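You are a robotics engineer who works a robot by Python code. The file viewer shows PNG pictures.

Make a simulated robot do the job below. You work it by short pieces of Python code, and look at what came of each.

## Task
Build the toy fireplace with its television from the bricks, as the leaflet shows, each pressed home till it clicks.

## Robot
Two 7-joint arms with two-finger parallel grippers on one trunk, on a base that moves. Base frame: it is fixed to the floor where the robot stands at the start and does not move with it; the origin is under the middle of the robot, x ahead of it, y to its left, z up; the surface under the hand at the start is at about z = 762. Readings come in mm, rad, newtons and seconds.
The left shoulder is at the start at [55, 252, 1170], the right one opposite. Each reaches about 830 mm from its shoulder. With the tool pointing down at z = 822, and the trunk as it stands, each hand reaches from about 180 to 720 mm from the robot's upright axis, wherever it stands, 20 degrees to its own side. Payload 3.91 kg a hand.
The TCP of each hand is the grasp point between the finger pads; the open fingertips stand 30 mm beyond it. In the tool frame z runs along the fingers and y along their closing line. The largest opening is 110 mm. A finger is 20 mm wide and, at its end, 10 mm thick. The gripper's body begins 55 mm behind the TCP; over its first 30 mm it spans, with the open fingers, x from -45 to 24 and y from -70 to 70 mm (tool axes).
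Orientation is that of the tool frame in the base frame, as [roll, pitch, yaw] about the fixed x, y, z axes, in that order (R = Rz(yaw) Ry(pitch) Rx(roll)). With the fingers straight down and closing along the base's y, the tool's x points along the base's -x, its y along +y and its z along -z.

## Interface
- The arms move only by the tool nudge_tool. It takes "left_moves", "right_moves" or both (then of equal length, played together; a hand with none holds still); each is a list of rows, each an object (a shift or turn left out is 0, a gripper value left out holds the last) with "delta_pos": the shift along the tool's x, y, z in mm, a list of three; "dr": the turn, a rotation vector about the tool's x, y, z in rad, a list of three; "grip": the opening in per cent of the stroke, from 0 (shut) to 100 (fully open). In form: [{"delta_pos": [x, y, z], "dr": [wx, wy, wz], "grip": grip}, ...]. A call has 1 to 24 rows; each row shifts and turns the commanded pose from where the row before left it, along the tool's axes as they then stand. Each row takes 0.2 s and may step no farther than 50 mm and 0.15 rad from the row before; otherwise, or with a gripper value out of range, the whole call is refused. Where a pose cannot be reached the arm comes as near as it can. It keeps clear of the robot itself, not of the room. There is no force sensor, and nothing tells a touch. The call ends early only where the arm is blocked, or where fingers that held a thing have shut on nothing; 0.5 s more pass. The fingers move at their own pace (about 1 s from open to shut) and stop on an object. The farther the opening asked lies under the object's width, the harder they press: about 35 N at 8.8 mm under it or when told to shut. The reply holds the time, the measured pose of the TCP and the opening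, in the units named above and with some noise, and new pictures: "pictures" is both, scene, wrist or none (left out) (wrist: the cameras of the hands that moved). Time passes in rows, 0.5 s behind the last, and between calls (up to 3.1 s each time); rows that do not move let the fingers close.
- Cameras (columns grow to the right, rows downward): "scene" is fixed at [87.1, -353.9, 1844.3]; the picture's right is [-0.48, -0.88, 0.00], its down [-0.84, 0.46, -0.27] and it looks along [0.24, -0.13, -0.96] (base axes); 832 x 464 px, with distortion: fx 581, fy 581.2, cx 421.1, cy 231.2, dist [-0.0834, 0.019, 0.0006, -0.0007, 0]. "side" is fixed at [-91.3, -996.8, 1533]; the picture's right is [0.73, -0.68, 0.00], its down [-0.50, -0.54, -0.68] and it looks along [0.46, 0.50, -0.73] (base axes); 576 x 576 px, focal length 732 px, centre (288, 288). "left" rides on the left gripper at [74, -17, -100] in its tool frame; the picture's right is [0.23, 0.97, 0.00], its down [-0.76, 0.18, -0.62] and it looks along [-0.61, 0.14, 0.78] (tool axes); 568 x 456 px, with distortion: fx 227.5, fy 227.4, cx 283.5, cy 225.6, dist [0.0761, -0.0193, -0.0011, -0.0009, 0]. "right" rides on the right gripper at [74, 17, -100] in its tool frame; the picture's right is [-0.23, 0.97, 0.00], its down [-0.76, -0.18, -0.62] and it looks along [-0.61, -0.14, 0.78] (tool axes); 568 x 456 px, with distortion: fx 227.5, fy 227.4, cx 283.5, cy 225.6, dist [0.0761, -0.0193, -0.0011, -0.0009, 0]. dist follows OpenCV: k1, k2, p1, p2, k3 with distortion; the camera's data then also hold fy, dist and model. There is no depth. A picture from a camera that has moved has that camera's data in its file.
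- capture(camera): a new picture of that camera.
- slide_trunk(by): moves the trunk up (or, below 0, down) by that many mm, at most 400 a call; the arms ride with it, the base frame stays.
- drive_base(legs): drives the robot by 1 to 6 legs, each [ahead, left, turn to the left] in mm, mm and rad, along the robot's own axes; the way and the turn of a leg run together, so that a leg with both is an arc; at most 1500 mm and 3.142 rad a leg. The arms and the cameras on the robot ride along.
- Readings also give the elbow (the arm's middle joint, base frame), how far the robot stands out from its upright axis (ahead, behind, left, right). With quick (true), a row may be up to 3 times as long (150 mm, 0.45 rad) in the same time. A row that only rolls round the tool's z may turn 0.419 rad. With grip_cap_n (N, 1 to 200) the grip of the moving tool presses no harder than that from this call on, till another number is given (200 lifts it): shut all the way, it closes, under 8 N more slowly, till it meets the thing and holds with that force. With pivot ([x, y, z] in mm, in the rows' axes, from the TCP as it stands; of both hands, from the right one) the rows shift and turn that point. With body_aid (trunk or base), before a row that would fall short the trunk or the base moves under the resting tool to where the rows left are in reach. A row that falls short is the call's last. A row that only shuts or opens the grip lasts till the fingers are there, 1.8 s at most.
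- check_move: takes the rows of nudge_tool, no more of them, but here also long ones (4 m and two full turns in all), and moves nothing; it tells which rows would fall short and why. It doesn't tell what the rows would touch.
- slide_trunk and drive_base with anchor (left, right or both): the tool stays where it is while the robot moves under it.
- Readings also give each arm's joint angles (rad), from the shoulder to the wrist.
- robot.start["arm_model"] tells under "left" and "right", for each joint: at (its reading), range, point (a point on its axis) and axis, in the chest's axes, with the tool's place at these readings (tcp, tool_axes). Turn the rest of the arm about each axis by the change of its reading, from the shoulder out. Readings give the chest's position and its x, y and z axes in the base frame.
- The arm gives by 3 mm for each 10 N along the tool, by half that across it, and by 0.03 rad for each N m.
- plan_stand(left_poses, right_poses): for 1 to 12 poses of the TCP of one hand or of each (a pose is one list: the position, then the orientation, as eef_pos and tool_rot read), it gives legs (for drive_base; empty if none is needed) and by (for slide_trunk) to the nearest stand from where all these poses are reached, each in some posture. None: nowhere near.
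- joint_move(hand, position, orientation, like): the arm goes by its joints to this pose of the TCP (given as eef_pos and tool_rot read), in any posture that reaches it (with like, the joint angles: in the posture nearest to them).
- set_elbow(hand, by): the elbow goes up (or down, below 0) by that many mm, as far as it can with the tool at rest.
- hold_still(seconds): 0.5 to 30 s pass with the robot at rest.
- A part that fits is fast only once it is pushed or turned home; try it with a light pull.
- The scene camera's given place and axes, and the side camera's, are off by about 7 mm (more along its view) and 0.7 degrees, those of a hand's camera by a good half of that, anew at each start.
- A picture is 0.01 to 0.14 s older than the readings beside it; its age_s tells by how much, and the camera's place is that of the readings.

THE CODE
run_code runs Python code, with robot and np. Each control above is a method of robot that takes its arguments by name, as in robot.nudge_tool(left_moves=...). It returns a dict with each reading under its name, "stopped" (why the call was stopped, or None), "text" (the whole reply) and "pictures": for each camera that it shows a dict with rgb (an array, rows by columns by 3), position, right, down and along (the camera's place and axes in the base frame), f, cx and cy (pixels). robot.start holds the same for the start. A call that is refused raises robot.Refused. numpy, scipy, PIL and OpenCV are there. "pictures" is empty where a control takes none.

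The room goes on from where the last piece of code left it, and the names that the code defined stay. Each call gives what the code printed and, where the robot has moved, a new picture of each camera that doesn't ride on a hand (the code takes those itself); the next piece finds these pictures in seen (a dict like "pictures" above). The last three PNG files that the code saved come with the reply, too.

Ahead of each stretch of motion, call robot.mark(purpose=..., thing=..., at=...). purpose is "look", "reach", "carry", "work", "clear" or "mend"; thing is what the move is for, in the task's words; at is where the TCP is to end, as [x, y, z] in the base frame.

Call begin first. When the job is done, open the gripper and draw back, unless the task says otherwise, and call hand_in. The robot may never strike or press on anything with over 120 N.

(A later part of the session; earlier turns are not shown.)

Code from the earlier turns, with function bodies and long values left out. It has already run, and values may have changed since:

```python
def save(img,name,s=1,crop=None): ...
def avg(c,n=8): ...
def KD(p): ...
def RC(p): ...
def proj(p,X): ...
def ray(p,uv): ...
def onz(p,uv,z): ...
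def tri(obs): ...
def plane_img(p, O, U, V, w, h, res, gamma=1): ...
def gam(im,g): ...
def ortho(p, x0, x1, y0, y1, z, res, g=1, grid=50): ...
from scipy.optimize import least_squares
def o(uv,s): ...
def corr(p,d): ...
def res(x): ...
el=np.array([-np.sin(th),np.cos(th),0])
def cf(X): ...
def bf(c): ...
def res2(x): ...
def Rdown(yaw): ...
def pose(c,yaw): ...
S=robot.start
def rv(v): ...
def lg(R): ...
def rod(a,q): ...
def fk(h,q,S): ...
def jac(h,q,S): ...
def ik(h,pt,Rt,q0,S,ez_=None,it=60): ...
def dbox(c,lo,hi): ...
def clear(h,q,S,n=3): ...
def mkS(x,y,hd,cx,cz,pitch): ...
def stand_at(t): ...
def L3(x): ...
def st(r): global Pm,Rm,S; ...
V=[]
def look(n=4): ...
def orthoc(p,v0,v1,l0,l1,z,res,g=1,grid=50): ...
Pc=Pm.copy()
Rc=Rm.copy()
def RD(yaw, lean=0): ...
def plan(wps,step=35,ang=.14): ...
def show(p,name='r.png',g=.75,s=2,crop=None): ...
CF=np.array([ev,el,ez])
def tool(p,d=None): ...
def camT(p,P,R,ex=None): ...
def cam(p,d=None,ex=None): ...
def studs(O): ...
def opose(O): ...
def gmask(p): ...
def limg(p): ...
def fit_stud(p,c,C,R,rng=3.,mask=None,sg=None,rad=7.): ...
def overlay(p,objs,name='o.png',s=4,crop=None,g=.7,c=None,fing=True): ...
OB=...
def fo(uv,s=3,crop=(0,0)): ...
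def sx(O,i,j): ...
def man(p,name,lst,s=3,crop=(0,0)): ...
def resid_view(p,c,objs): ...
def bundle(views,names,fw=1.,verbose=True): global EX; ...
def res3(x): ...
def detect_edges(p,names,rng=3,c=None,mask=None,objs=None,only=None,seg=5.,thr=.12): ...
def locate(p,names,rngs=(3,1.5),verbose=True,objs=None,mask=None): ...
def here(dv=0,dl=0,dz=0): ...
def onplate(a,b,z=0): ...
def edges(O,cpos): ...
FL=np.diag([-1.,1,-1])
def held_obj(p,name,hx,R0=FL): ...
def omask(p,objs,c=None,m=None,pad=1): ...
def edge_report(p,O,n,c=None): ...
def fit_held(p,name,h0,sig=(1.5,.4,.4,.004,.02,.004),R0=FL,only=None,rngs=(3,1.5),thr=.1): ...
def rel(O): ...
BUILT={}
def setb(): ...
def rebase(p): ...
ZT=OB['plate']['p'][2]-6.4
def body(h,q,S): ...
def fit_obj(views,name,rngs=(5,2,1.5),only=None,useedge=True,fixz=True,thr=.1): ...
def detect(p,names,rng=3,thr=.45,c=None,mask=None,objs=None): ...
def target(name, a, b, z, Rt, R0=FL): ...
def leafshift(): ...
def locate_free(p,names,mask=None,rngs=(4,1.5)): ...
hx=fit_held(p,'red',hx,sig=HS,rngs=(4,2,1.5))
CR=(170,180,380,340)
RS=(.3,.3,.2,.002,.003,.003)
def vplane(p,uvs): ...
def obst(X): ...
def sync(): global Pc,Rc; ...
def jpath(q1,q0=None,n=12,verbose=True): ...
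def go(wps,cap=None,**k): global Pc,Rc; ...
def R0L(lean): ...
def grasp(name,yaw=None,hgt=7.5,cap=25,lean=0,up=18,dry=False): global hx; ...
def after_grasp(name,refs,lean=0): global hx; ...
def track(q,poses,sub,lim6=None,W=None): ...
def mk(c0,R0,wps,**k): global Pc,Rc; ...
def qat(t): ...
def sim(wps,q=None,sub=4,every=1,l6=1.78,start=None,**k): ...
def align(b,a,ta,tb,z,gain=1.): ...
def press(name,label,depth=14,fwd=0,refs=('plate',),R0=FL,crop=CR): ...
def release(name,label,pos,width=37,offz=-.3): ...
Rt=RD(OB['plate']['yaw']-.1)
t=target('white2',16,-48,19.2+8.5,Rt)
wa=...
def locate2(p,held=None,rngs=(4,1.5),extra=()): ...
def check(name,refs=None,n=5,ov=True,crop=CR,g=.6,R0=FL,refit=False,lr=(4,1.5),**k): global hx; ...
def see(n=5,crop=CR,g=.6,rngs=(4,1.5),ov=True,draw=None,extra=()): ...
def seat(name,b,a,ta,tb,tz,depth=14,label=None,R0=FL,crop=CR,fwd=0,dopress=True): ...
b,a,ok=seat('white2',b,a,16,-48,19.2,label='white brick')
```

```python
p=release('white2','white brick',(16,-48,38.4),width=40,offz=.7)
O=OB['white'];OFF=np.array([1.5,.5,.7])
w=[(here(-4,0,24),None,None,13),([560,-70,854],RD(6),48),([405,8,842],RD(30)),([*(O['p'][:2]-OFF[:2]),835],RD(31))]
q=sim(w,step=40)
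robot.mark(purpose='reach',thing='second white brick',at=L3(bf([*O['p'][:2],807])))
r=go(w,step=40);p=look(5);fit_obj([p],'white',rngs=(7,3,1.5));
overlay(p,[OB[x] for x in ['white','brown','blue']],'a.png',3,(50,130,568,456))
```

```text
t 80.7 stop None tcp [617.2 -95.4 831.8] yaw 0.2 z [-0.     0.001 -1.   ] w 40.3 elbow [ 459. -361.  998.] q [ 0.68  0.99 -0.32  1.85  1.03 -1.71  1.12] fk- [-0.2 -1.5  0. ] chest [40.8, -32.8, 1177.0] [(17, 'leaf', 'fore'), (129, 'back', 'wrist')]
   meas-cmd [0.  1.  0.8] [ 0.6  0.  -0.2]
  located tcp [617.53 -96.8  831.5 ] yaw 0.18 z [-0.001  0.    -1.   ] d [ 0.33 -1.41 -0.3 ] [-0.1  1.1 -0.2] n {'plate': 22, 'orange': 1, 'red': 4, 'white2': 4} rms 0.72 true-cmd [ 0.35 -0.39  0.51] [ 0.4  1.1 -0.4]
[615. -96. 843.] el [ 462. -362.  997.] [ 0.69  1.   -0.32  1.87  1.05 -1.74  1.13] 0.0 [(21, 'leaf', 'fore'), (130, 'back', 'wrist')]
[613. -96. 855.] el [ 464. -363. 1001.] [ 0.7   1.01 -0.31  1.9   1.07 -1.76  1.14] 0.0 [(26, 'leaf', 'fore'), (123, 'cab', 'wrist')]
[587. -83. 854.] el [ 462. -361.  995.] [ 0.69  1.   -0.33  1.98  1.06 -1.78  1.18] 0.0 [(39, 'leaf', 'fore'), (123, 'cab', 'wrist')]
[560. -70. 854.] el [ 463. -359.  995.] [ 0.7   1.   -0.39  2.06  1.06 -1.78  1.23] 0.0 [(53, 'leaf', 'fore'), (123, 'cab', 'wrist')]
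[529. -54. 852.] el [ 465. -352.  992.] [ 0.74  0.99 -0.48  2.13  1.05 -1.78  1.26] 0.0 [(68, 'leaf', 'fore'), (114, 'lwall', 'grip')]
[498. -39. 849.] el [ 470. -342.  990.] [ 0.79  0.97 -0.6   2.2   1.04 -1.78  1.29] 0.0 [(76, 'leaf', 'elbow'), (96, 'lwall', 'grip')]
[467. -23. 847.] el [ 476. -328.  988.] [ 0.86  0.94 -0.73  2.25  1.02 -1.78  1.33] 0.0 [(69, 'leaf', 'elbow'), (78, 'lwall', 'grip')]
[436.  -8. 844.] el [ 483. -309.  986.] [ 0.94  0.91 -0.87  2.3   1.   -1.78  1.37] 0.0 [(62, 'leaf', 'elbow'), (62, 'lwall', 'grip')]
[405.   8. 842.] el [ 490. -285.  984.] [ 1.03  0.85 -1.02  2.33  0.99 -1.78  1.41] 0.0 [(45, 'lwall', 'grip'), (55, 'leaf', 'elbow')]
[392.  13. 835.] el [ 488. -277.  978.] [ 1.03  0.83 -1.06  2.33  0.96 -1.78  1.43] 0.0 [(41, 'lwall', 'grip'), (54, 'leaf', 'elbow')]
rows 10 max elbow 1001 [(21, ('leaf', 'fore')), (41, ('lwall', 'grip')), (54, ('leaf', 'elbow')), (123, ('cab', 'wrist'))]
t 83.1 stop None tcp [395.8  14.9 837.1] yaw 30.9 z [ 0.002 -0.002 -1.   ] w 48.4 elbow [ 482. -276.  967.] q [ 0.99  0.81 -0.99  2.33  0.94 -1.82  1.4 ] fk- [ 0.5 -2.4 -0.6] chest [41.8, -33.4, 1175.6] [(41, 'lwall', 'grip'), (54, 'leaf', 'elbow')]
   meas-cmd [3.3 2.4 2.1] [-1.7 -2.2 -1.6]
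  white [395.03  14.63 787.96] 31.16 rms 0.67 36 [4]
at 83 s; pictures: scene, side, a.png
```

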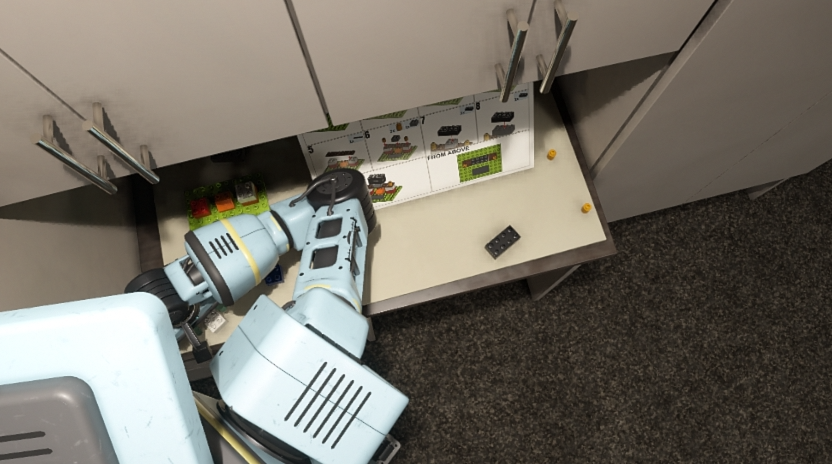

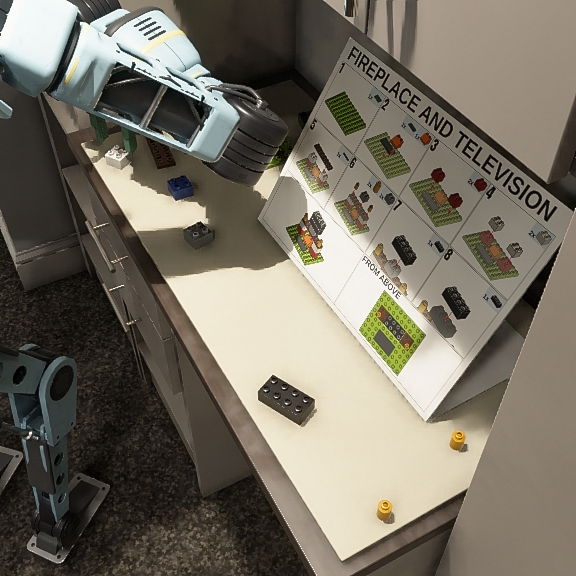

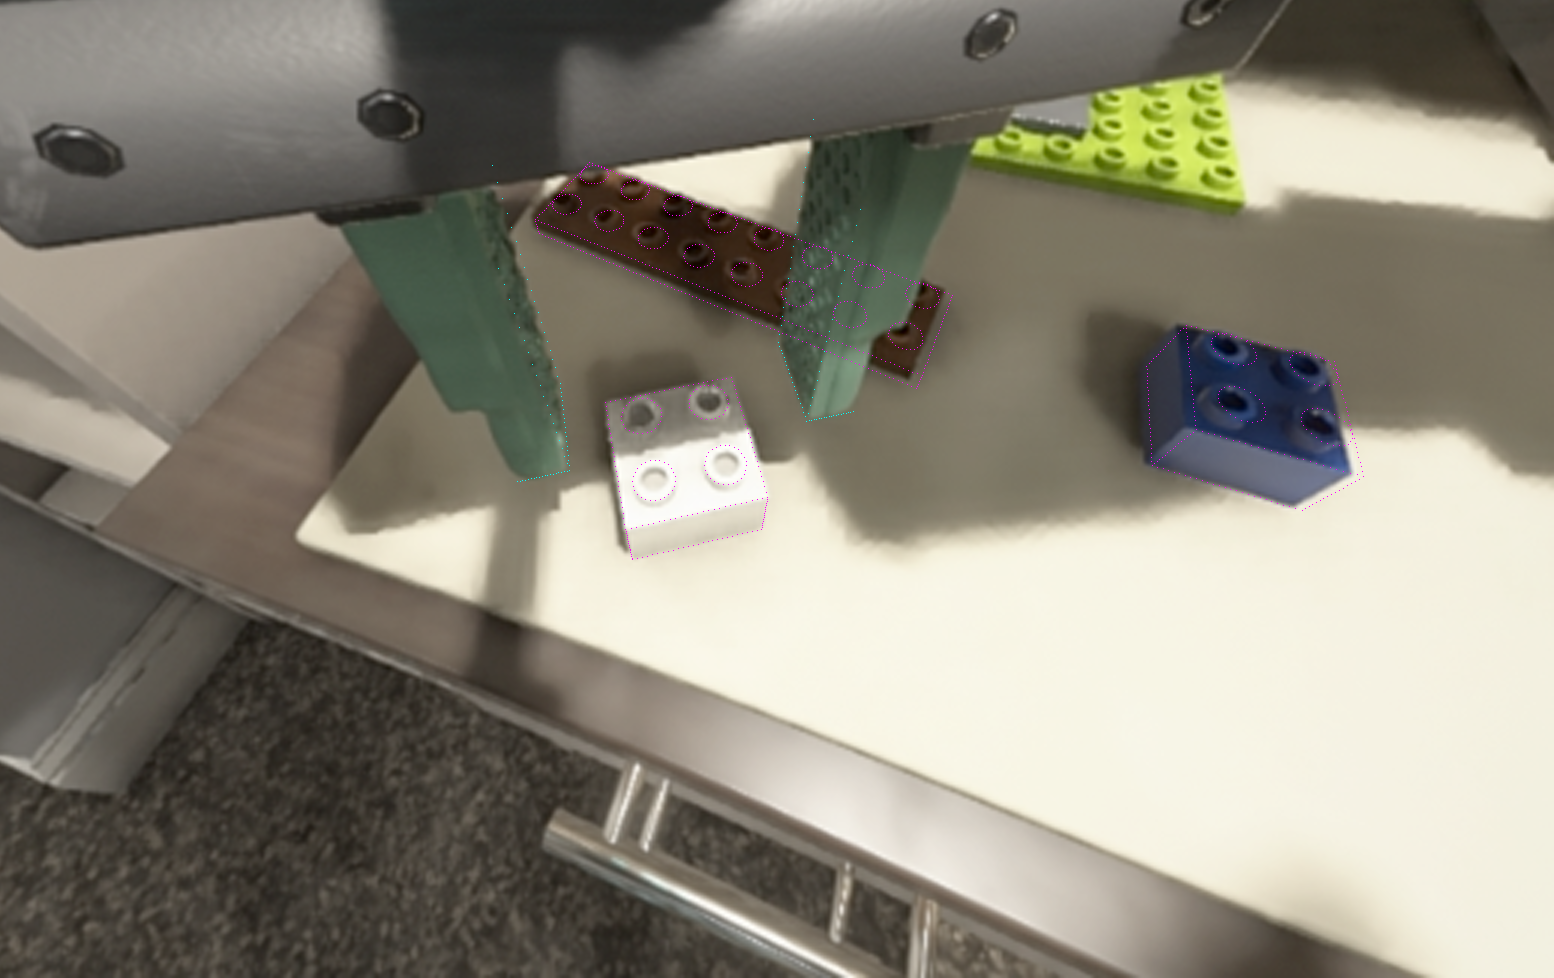

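```python
OFF=np.array([2.6,1.8,1.5])
grasp('white',hgt=6.5);after_grasp('white',['brown','blue','plate'])
assert 29.5<S['right_gripper_width']<32
OFF=(OFF+tool(V[-1])[0]-cf(Pc))/2*.8
Rt=RD(OB['plate']['yaw']);t=target('white',16,48,19.2+8.5,Rt);print(t)
wa=[(here(0,0,14),None,None,14),(here(18,0,40),RD(28)),([t[0]-50,t[1],852],RD(2)),([t[0]-6,t[1],852],Rt),(t,None,None,7),(t,None),(t,None)]
q=sim(wa,step=40,every=0)
robot.mark(purpose='carry',thing='second white brick',at=L3(bf(t-[0,0,8.5])))
r=go(wa,step=40,cap=200);b,a=check('white',refit=True,lr=(6,2,1.5));leafshift()
```

```text
t 85.2 stop None tcp [394.3  12.5 806.7] yaw 30.9 z [ 0.    -0.001 -1.   ] w 30.5 elbow [ 474. -285.  963.] q [ 0.94  0.81 -1.02  2.28  0.87 -1.75  1.37] fk- [ 0.7 -1.1  0.1] chest [41.9, -33.4, 1175.6] [(42, 'lwall', 'grip'), (57, 'leaf', 'elbow')]
   meas-cmd [ 1.9 -0.3  1.1] [-0.5 -0.3 -3.1]
  located tcp [394.59  11.45 806.12] yaw 30.95 z [-0.001 -0.005 -1.   ] d [ 0.25 -1.05 -0.58] [-4.5  1.7  0.7] n {'brown': 2, 'blue': 3, 'plate': 1} rms 1.07 true-cmd [ 2.15 -1.38  0.57] [-5.   1.4 -2.4]
  expect [-2.09  0.1  18.15] tip height 5.53
  held [-0.82  0.11 18.43] [-0.9 -1.   0.9] sd [0.18 0.09 0.29] [3.7 4.3 3.5] studs [[0.2, 0.3], [-0.2, 0.4], [-0.1, 0.3], [-0.1, 0.1]]
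  edges {'t1': [0.4, 0.5, 0.4], 'v1': [0.3, 0.0], 'b1': [-0.1, 0.0, -0.2, -0.2, -0.2], 'v2': [0.1], 't3': [-0.4, -0.4, -0.1, -0.0, -0.2]}
[615.384   0.26  839.662]
rows 12 max elbow 1024 [(21, ('leaf', 'fore')), (40, ('lwall', 'grip')), (51, ('leaf', 'elbow')), (101, ('cab', 'upper'))]
t 87.7 stop None tcp [616.   -0.9 839.9] yaw 0.1 z [-0.     0.002 -1.   ] w 30.3 elbow [ 508. -288. 1015.] q [ 1.14  0.92 -0.82  1.72  1.1  -1.66  1.3 ] fk- [ 0.8 -0.5  0.3] chest [41.5, -33.8, 1177.2] [(21, 'leaf', 'fore'), (68, 'lwall', 'grip')]
   meas-cmd [ 0.6 -1.2  0.2] [1.6 0.  2.2]
  located tcp [616.2    0.53 839.93] yaw 0.19 z [-0.003  0.002 -1.   ] d [0.23 1.44 0.03] [0.4 3.2 1. ] n {'plate': 30, 'white2': 4} rms 0.71 true-cmd [0.81 0.27 0.27] [2.  3.2 3.2]
  held [-0.86  0.22 18.4 ] [-0.9  1.8  0.1] sd [0.11 0.08 0.17] [2.  2.8 2.8] studs [[-0.1, 0.3], [-0.1, 0.2], [0.3, 0.0], [0.3, 0.2]]
  edges {'t1': [-0.2, -0.6, -0.6], 'v1': [0.3, 0.3], 'b1': [0.2, 0.2, 0.1, 0.1, -0.0], 'v2': [-0.3, -0.3], 't3': [-0.4, -0.0, -0.2, -1.2, -0.3]}
  bottom centre on plate [14.78 48.29 27.17] rot deg [0.16 0.29 0.18]
  leaflet shift [(0, 0, 0.995), (0, 0, 0.997), (0, 0, 0.998)]
at 88 s; pictures: scene, side, a.png
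```

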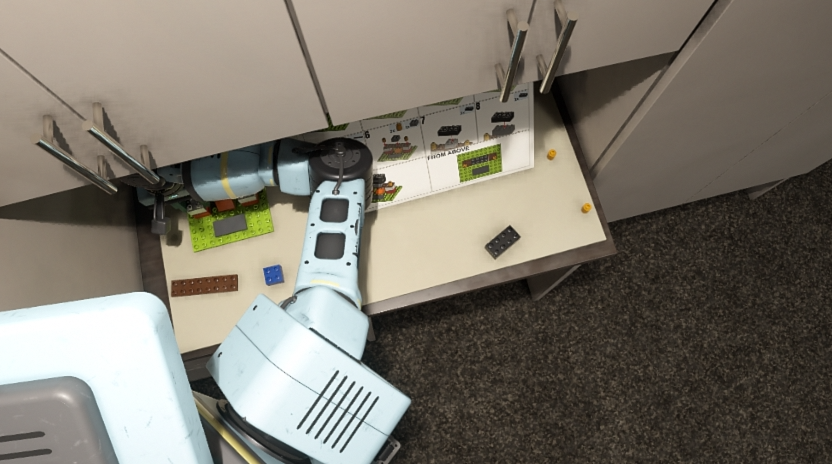

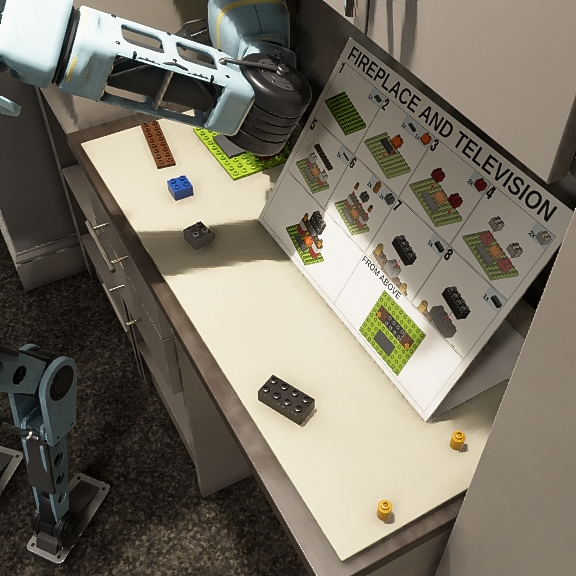

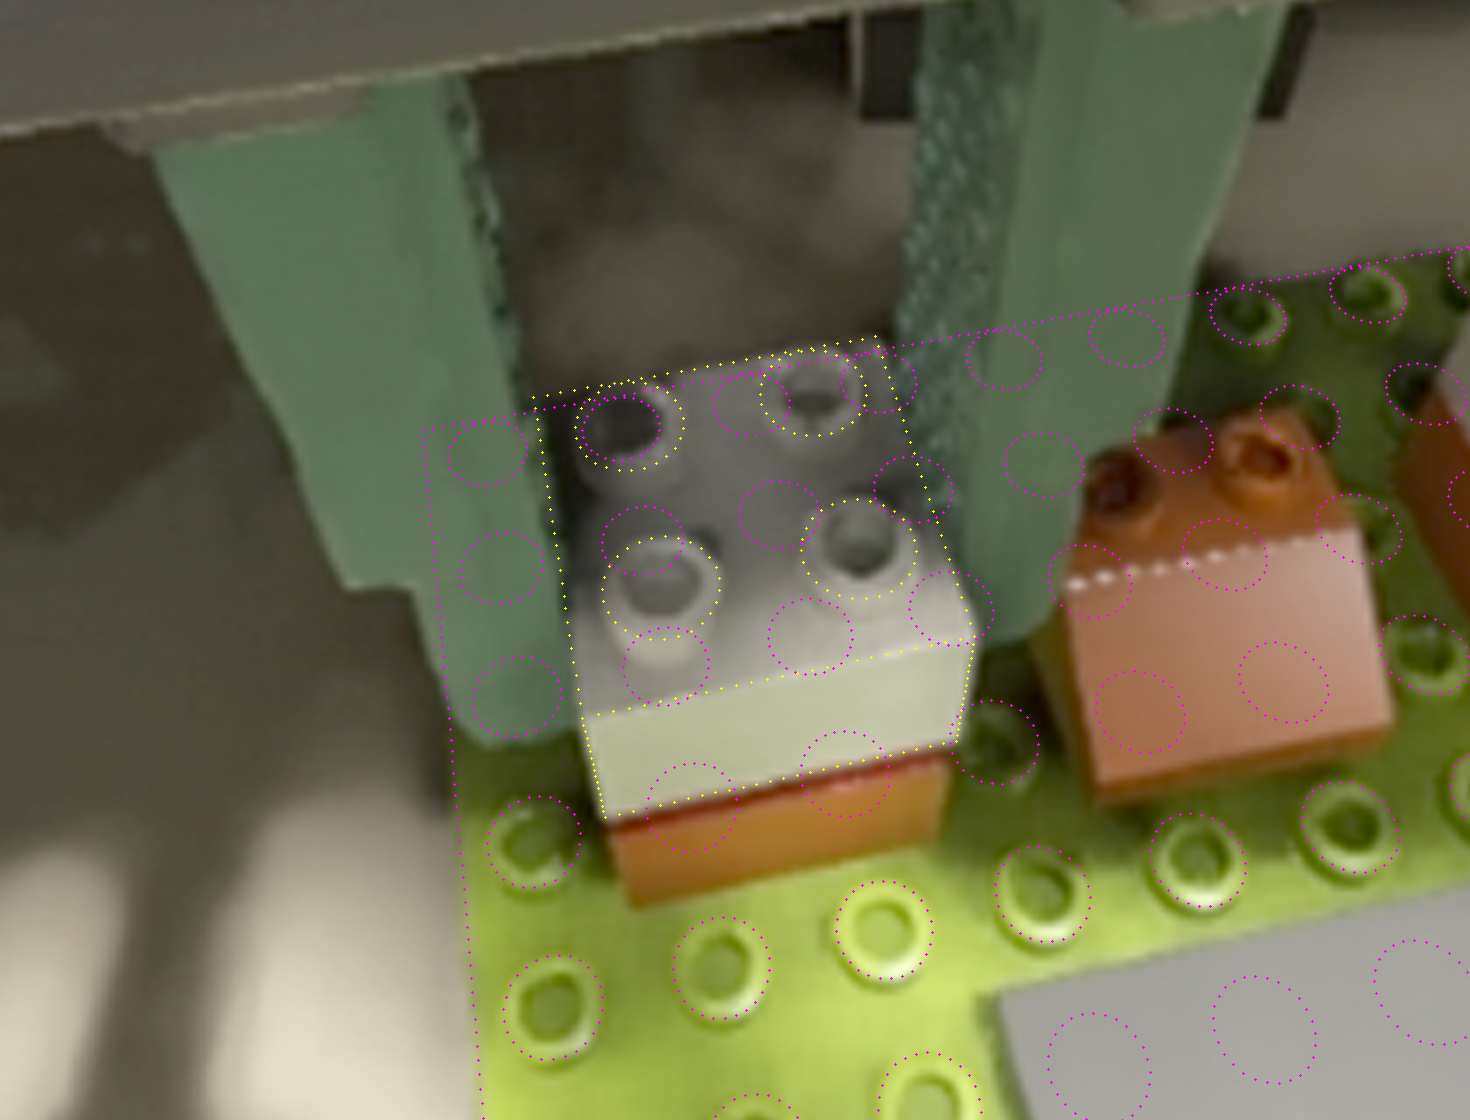

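```python
b,a,ok=seat('white',b,a,16,48,19.2,label='second white brick')
```

```text
t 88.2 stop None tcp [617.9  -1.  839.5] yaw 0.1 z [-0.002  0.002 -1.   ] w 30.3 elbow [ 506. -289. 1019.] q [ 1.14  0.91 -0.82  1.72  1.1  -1.65  1.3 ] fk- [-0.1 -0.2 -0.1] chest [41.6, -33.8, 1177.2] [(20, 'leaf', 'fore'), (68, 'lwall', 'grip')]
   meas-cmd [ 1.6 -1.   1.4] [1.6 2.  4. ]
  located tcp [616.92   0.44 839.1 ] yaw 0.17 z [-0.004  0.002 -1.   ] d [-1.01  1.39 -0.4 ] [0.5 1.9 0.7] n {'plate': 28, 'orange': 1, 'white2': 4} rms 0.57 true-cmd [0.56 0.41 1.01] [2.1 3.9 4.7]
  bottom centre on plate [15.48 48.2  26.34] rot deg [0.17 0.33 0.16]
t 89.1 stop None tcp [618.5   0.  837. ] yaw -0.3 z [-0.003  0.002 -1.   ] w 30.3 elbow [ 510. -288. 1016.] q [ 1.13  0.91 -0.82  1.71  1.1  -1.65  1.3 ] fk- [-0.1 -1.  -0.2] chest [41.2, -33.8, 1177.3] [(19, 'leaf', 'fore'), (67, 'lwall', 'grip')]
   meas-cmd [1.7 0.2 3.6] [ 1.6  3.  -2.4]
  located tcp [618.16   0.61 836.56] yaw -0.35 z [-0.004  0.002 -1.   ] d [-0.37  0.6  -0.44] [ 0.8  1.3 -0.3] n {'plate': 31, 'orange': 1, 'white2': 4} rms 0.62 true-cmd [1.33 0.76 3.11] [ 2.4  4.3 -2.6]
  bottom centre on plate [16.7  48.38 23.8 ] rot deg [ 0.19  0.35 -0.36]
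t 90.1 stop None tcp [618.7  -0.  836.6] yaw -0.4 z [-0.001  0.006 -1.   ] w 30.3 elbow [ 506. -286. 1016.] q [ 1.13  0.91 -0.82  1.7   1.1  -1.64  1.29] fk- [ 0.6 -0.   0. ] chest [38.8, -32.5, 1177.3] [(20, 'leaf', 'fore'), (67, 'lwall', 'grip')]
   meas-cmd [ 1.9  0.1 17.2] [ 5.6  1.  -4.4]
  located tcp [618.28   0.47 836.3 ] yaw -0.39 z [-0.004  0.006 -1.   ] d [-0.47  0.51 -0.3 ] [0.7 2.9 1. ] n {'plate': 30, 'orange': 1, 'white2': 4} rms 0.62 true-cmd [ 1.45  0.62 16.85] [ 6.3  3.9 -3.3]
  bottom centre on plate [16.84 48.38 23.54] rot deg [ 0.41  0.33 -0.4 ]
  held [-0.89  0.21 18.  ] [ 1.  26.7 -0.9] sd [0.21 0.09 0.37] [6.9 6.6 2.8] studs [[-0.2, 0.3], [-0.3, -0.0], [0.4, -0.3], [0.0, 0.2]]
  edges {'t1': [0.1, -0.1, -0.2], 'v1': [0.3, 0.3], 'b1': [0.0, 0.0, -0.1, -0.1, -0.2], 'v2': [-0.2, -0.3], 't3': [0.0, 0.2, -0.1, -1.0, -0.1]}
  bottom centre on plate [16.4  48.34 23.95] rot deg [ 0.31  1.75 -0.33]
at 90 s; pictures: scene, side, a.png
```

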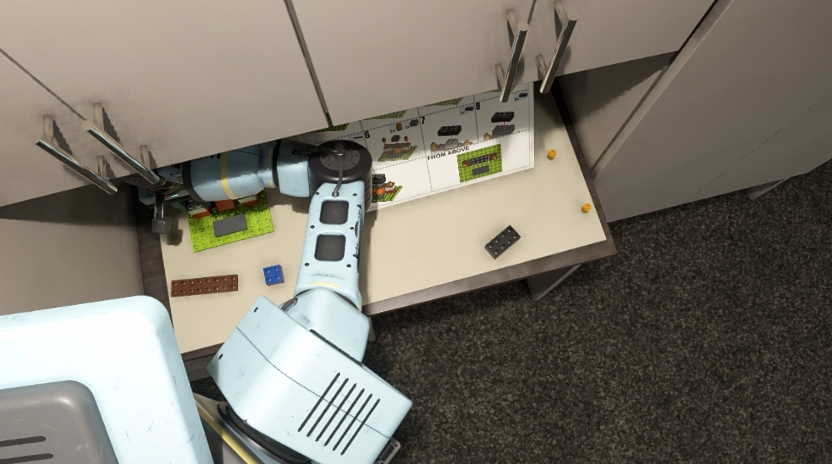

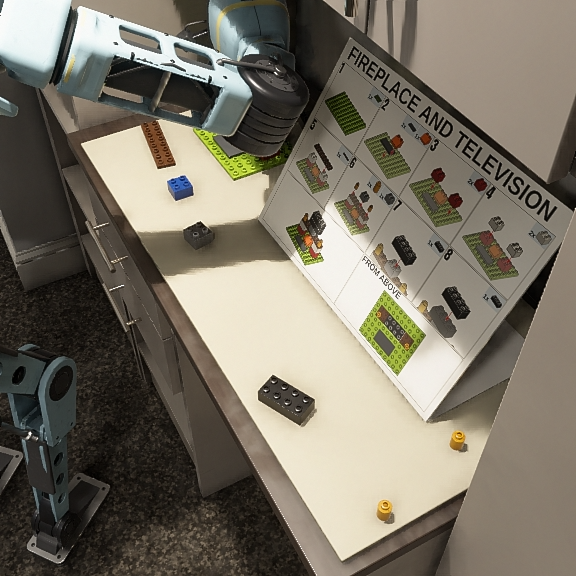

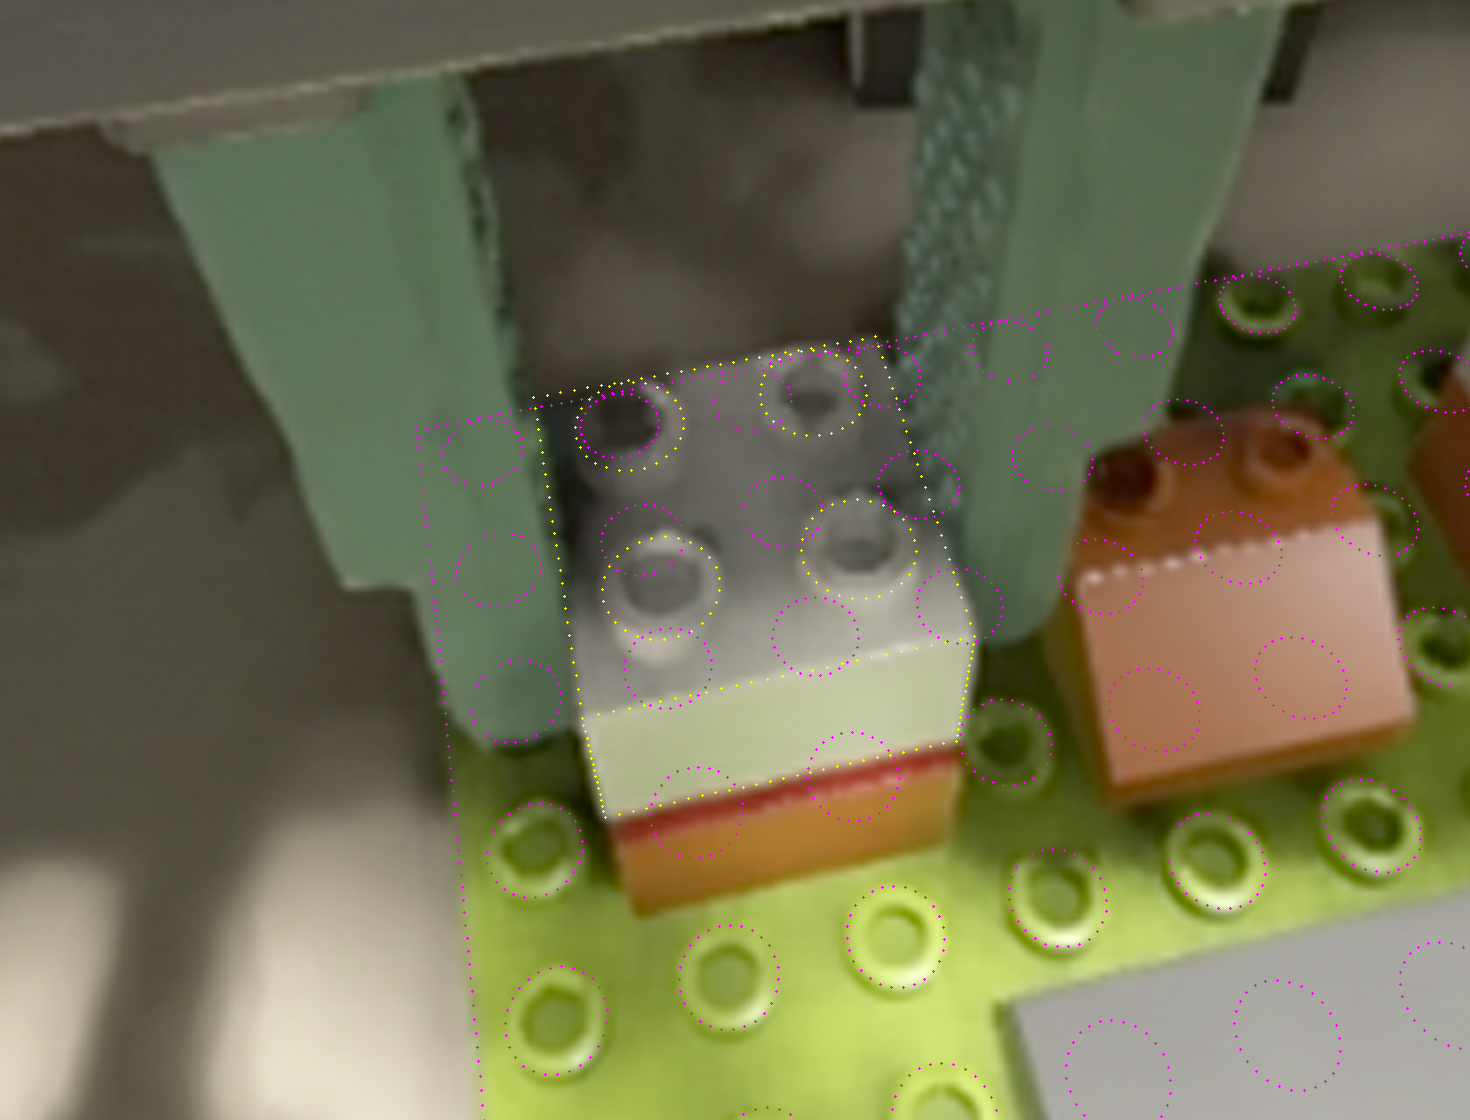

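```python
robot.mark(purpose='mend',thing='second white brick',at=L3(bf(t-[0,0,8.5])))
h_=np.array([*cf(Pc)[:2],837.0])
go([(h_,None,None,6),(h_+[-.5,-.2,0],rv([0,0,.002])@Rc)]);b,a=check('white',refit=True,sig=(.3,.3,.2,.002,.012,.003))
```

```text
t 91.1 stop None tcp [617.3  -0.5 837.4] yaw -0.3 z [-0.003  0.001 -1.   ] w 30.3 elbow [ 509. -288. 1014.] q [ 1.13  0.91 -0.82  1.72  1.1  -1.65  1.3 ] fk- [ 1.  -0.8 -0.3] chest [41.6, -32.9, 1176.4] [(19, 'leaf', 'fore'), (68, 'lwall', 'grip')]
   meas-cmd [ 1.  -0.1  0.4] [ 0.6  3.  -4.4]
  located tcp [618.16  -0.3  836.86] yaw -0.31 z [-0.005  0.002 -1.   ] d [ 0.85  0.18 -0.54] [1.2 2.  0.4] n {'plate': 28, 'orange': 1, 'white2': 4} rms 0.65 true-cmd [ 1.83  0.05 -0.14] [ 1.8  5.  -3.9]
  held [-1.07  0.2  18.3 ] [-0.7 28.6 -0.9] sd [0.11 0.09 0.17] [2.  6.2 2.8] studs [[-0.5, 0.3], [-0.0, 0.2], [0.5, 0.1], [0.3, 0.3]]
  edges {'t1': [0.1, -0.1, -0.3], 'v1': [0.3, 0.3], 'b1': [0.1, 0.0, 0.0, 0.0, -0.1], 'v2': [-0.4, -0.4], 't3': [-0.5, 0.2, -0.1, -1.0, -0.2]}
  bottom centre on plate [16.38 47.42 24.21] rot deg [ 0.15  1.93 -0.25]
at 91 s; pictures: scene, side, a.png
```

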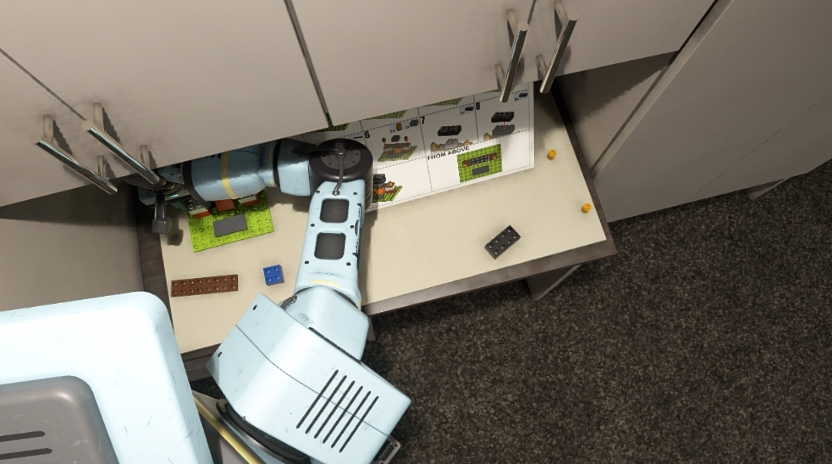

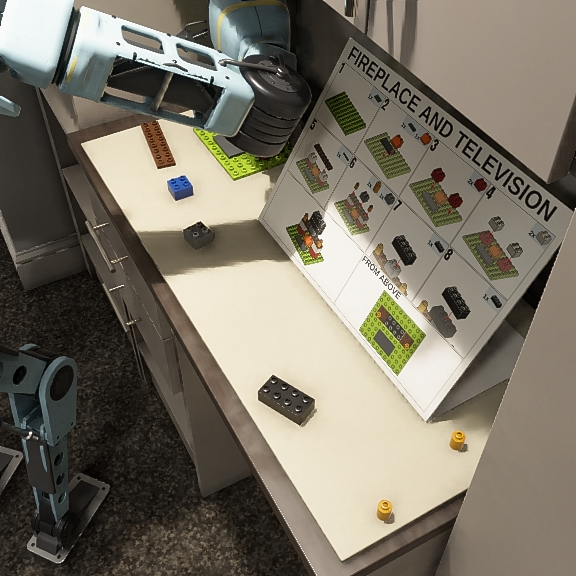

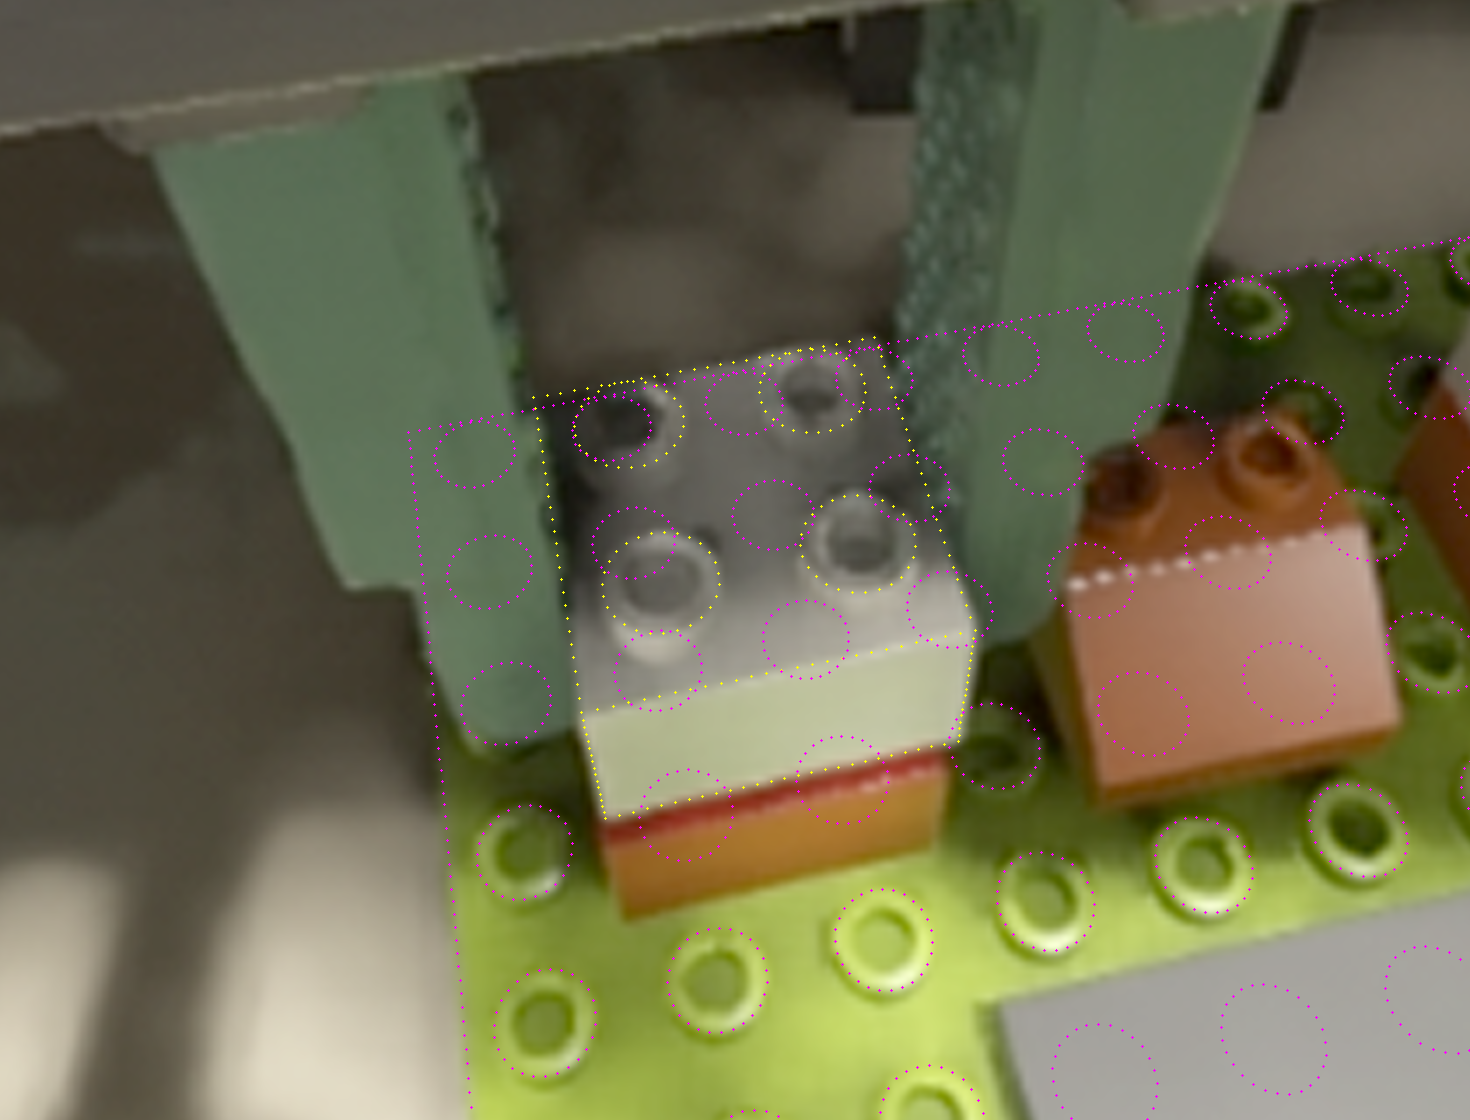

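```python
go([(here(-1.0,.5,.3),rv(-.014*el)@Rc)]);b,a=check('white',ov=False)
def touch(name,b,a,ta,tb,tz,R0=FL):
    w=align(b,a,ta,tb,min(b[2],tz+5.4),.8);go([(w[0],None),(w[0]+[0,0,-2.9],None)]);return check(name,ov=False,R0=R0)
if max(abs(b[0]-15.85),abs(b[1]-48))<.8: b,a=touch('white',b,a,15.8,48,19.2)
```

```text
t 91.5 stop None tcp [617.4  -0.5 837.5] yaw -0.4 z [ 0.012  0.001 -1.   ] w 30.3 elbow [ 508. -289. 1015.] q [ 1.13  0.91 -0.82  1.73  1.09 -1.65  1.31] fk- [ 0.7 -0.2  0.4] chest [41.5, -32.9, 1176.6] [(21, 'leaf', 'fore'), (67, 'lwall', 'grip')]
   meas-cmd [ 2.1 -0.6  0.2] [ 0.6  2.  -5.3]
  located tcp [617.65  -0.29 837.84] yaw -0.29 z [ 0.008  0.001 -1.   ] d [0.24 0.17 0.34] [0.1 4.1 1.7] n {'plate': 30, 'orange': 1, 'white2': 4} rms 0.70 true-cmd [ 2.32 -0.44  0.54] [ 0.6  6.1 -3.7]
  bottom centre on plate [16.35 47.39 25.21] rot deg [ 0.08  1.19 -0.24]
t 92.3 stop None tcp [617.1  -0.3 834.5] yaw -0.3 z [ 0.014 -0.001 -1.   ] w 30.3 elbow [ 509. -290. 1014.] q [ 1.13  0.91 -0.82  1.72  1.08 -1.65  1.31] fk- [0.7 0.2 1.3] chest [41.3, -32.8, 1176.7] [(21, 'leaf', 'fore'), (67, 'lwall', 'grip')]
   meas-cmd [ 2.2 -1.   0.7] [-0.6  0.  -4.4]
  located tcp [616.95   0.55 835.43] yaw -0.23 z [ 0.012  0.    -1.   ] d [-0.12  0.89  0.93] [1.1 2.3 1.7] n {'plate': 28, 'orange': 1, 'white2': 4} rms 0.61 true-cmd [ 2.06 -0.09  1.64] [ 0.5  2.3 -2.7]
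  bottom centre on plate [15.79 48.23 22.8 ] rot deg [ 0.07  0.97 -0.18]
at 92 s; pictures: scene, side
```

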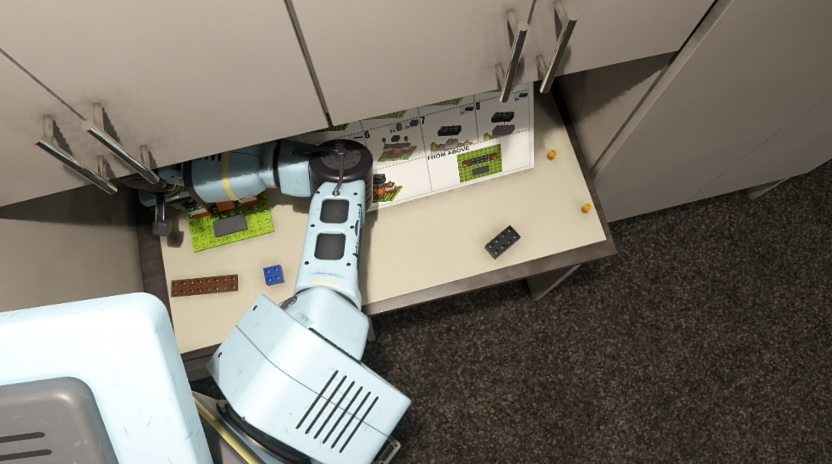

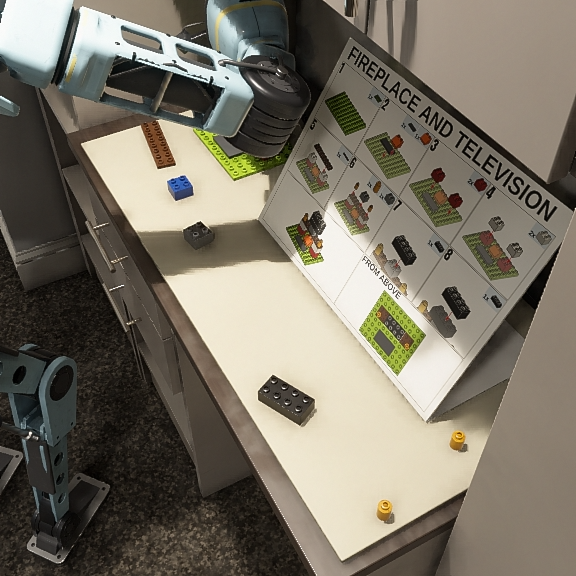

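```python
b,a=press('white','second white brick',14.5)
```

```text
t 93.3 stop None tcp [617.   -0.6 831.1] yaw -0.3 z [ 0.014  0.002 -1.   ] w 30.3 elbow [ 509. -291. 1017.] q [ 1.14  0.92 -0.85  1.71  1.09 -1.62  1.31] fk- [-0.3  0.9 -0.1] chest [39.6, -32.5, 1175.7] [(21, 'leaf', 'fore'), (66, 'lwall', 'grip')]
   meas-cmd [ 2.1 -1.2 11.8] [ 1.6 -0.  -4.3]
  located tcp [616.98   0.51 831.92] yaw -0.25 z [ 0.011  0.002 -1.   ] d [-0.04  1.07  0.82] [0.5 2.9 1.3] n {'plate': 29, 'orange': 1, 'white2': 4} rms 0.61 true-cmd [ 2.09 -0.13 12.63] [ 2.1  2.9 -3. ]
  bottom centre on plate [15.8  48.25 19.29] rot deg [ 0.16  1.   -0.2 ]
  held [-0.92  0.27 17.94] [ 3.4 31.4 -1.9] sd [0.22 0.09 0.38] [6.8 7.3 2.8] studs [[-0.1, 0.0], [-0.2, 0.2], [0.3, -0.2], [0.4, 0.4]]
  edges {'t1': [-0.1, 1.2], 'v1': [0.1, 0.1], 'b1': [-0.0, -0.0, -0.0, -0.0, -0.1], 'v2': [-0.2, -0.2], 't3': [0.3, 0.1, -0.1, -1.3, -0.6]}
  bottom centre on plate [15.59 48.23 19.64] rot deg [-0.07  1.16 -0.15]
at 93 s; pictures: scene, side, a.png
```

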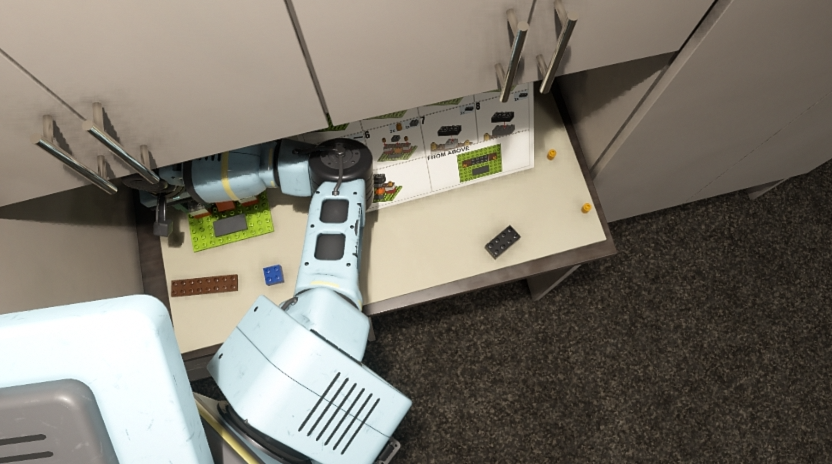

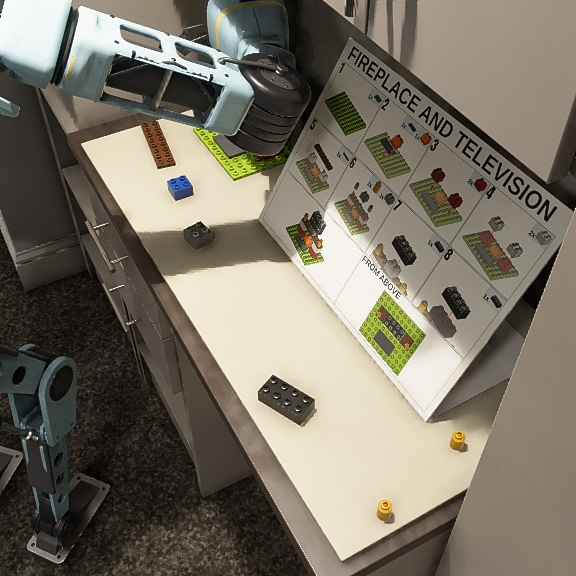

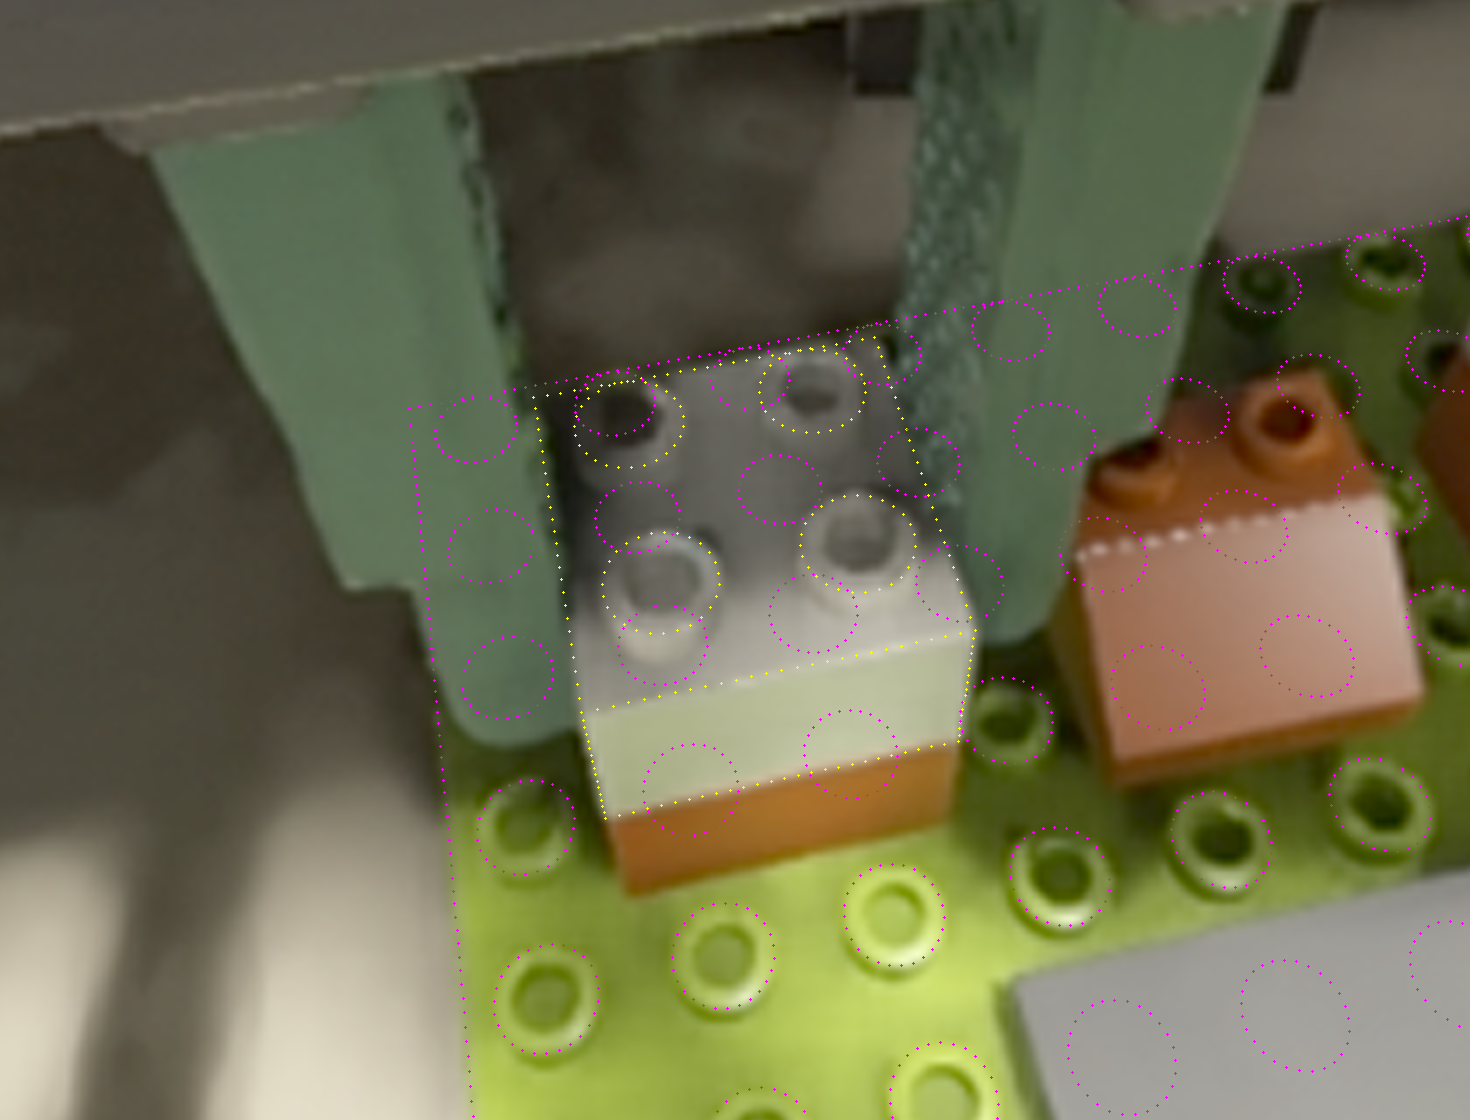

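```python
p=release('white','second white brick',(16,48,38.4),width=40,offz=.4)
O=OB['brown'];O['p'][2]=ZT+6.4;OFF=np.array([1.8,0,.5])
w=[(here(-4,0,24),None,None,13),([570,5,856],RD(18),48),([478,21,842],RD(74)),([*(O['p'][:2]-OFF[:2]),825],RD(80.6))]
q=sim(w,step=40,every=3)
robot.mark(purpose='reach',thing='brown plate',at=L3(bf([*O['p'][:2],802])))
r=go(w,step=40);p=see(ov=False,extra=['blue']);fit_obj([p],'brown',rngs=(5,2,1.5),useedge=False,fixz=False)
overlay(p,[OB[x] for x in ['plate','brown','blue']],'a.png',3,(50,130,568,456))
```

```text
t 94.3 stop None tcp [617.   -0.4 831.4] yaw -0.3 z [ 0.014  0.002 -1.   ] w 40.4 elbow [ 511. -291. 1017.] q [ 1.14  0.92 -0.85  1.72  1.09 -1.63  1.32] fk- [ 0.2 -1.2  2. ] chest [41.1, -34.2, 1176.7] [(21, 'leaf', 'fore'), (68, 'lwall', 'grip')]
   meas-cmd [ 2.1 -1.   0.2] [ 1.6 -0.  -4.3]
  located tcp [616.87   0.63 832.16] yaw -0.25 z [ 0.013  0.002 -1.   ] d [-0.1   0.99  0.76] [0.4 1.  1.4] n {'plate': 30, 'white2': 4, 'white': 4} rms 0.74 true-cmd [ 1.98 -0.01  0.94] [ 2.   1.  -2.9]
[613.   1. 843.] el [ 511. -291. 1020.] [ 1.15  0.92 -0.85  1.75  1.1  -1.65  1.33] 0.0 [(24, 'leaf', 'fore'), (66, 'lwall', 'grip')]
[584.   4. 856.] el [ 512. -296. 1024.] [ 1.16  0.94 -0.86  1.86  1.13 -1.68  1.22] 0.0 [(34, 'leaf', 'fore'), (55, 'lwall', 'grip')]
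[544.  10. 852.] el [ 511. -297. 1023.] [ 1.16  0.94 -0.93  1.97  1.13 -1.67  0.96] 0.0 [(44, 'lwall', 'grip'), (50, 'leaf', 'fore')]
[504.  16. 846.] el [ 511. -292. 1019.] [ 1.17  0.93 -1.    2.07  1.11 -1.67  0.67] 0.0 [(45, 'lwall', 'grip'), (55, 'leaf', 'elbow')]
[465.  23. 825.] el [ 508. -283. 1009.] [ 1.16  0.89 -1.1   2.12  1.05 -1.64  0.39] 0.0 [(52, 'leaf', 'elbow'), (58, 'lwall', 'grip')]
rows 13 max elbow 1024 [(24, ('leaf', 'fore')), (43, ('lwall', 'grip')), (52, ('leaf', 'elbow')), (101, ('cab', 'upper'))]
t 97.4 stop None tcp [466.6  25.  825.7] yaw 80.7 z [-0.     0.003 -1.   ] w 48.3 elbow [ 507. -284. 1010.] q [ 1.15  0.9  -1.09  2.12  1.05 -1.64  0.38] fk- [ 0.1 -1.2  0.9] chest [41.1, -32.6, 1177.2] [(53, 'leaf', 'elbow'), (57, 'lwall', 'grip')]
   meas-cmd [1.3 1.9 0.7] [3.1 0.1 1.7]
  located tcp [467.17  23.04 825.96] yaw 80.92 z [-0.     0.002 -1.   ] d [ 0.56 -1.95  0.26] [-1.4 -0.1  3.9] n {'plate': 17, 'white': 4} rms 0.64 true-cmd [ 1.87 -0.04  0.96] [1.7 0.  5.6]
  brown [468.1   23.18 774.71] -9.41 rms 0.58 32 [14]
at 97 s; pictures: scene, side, a.png
```

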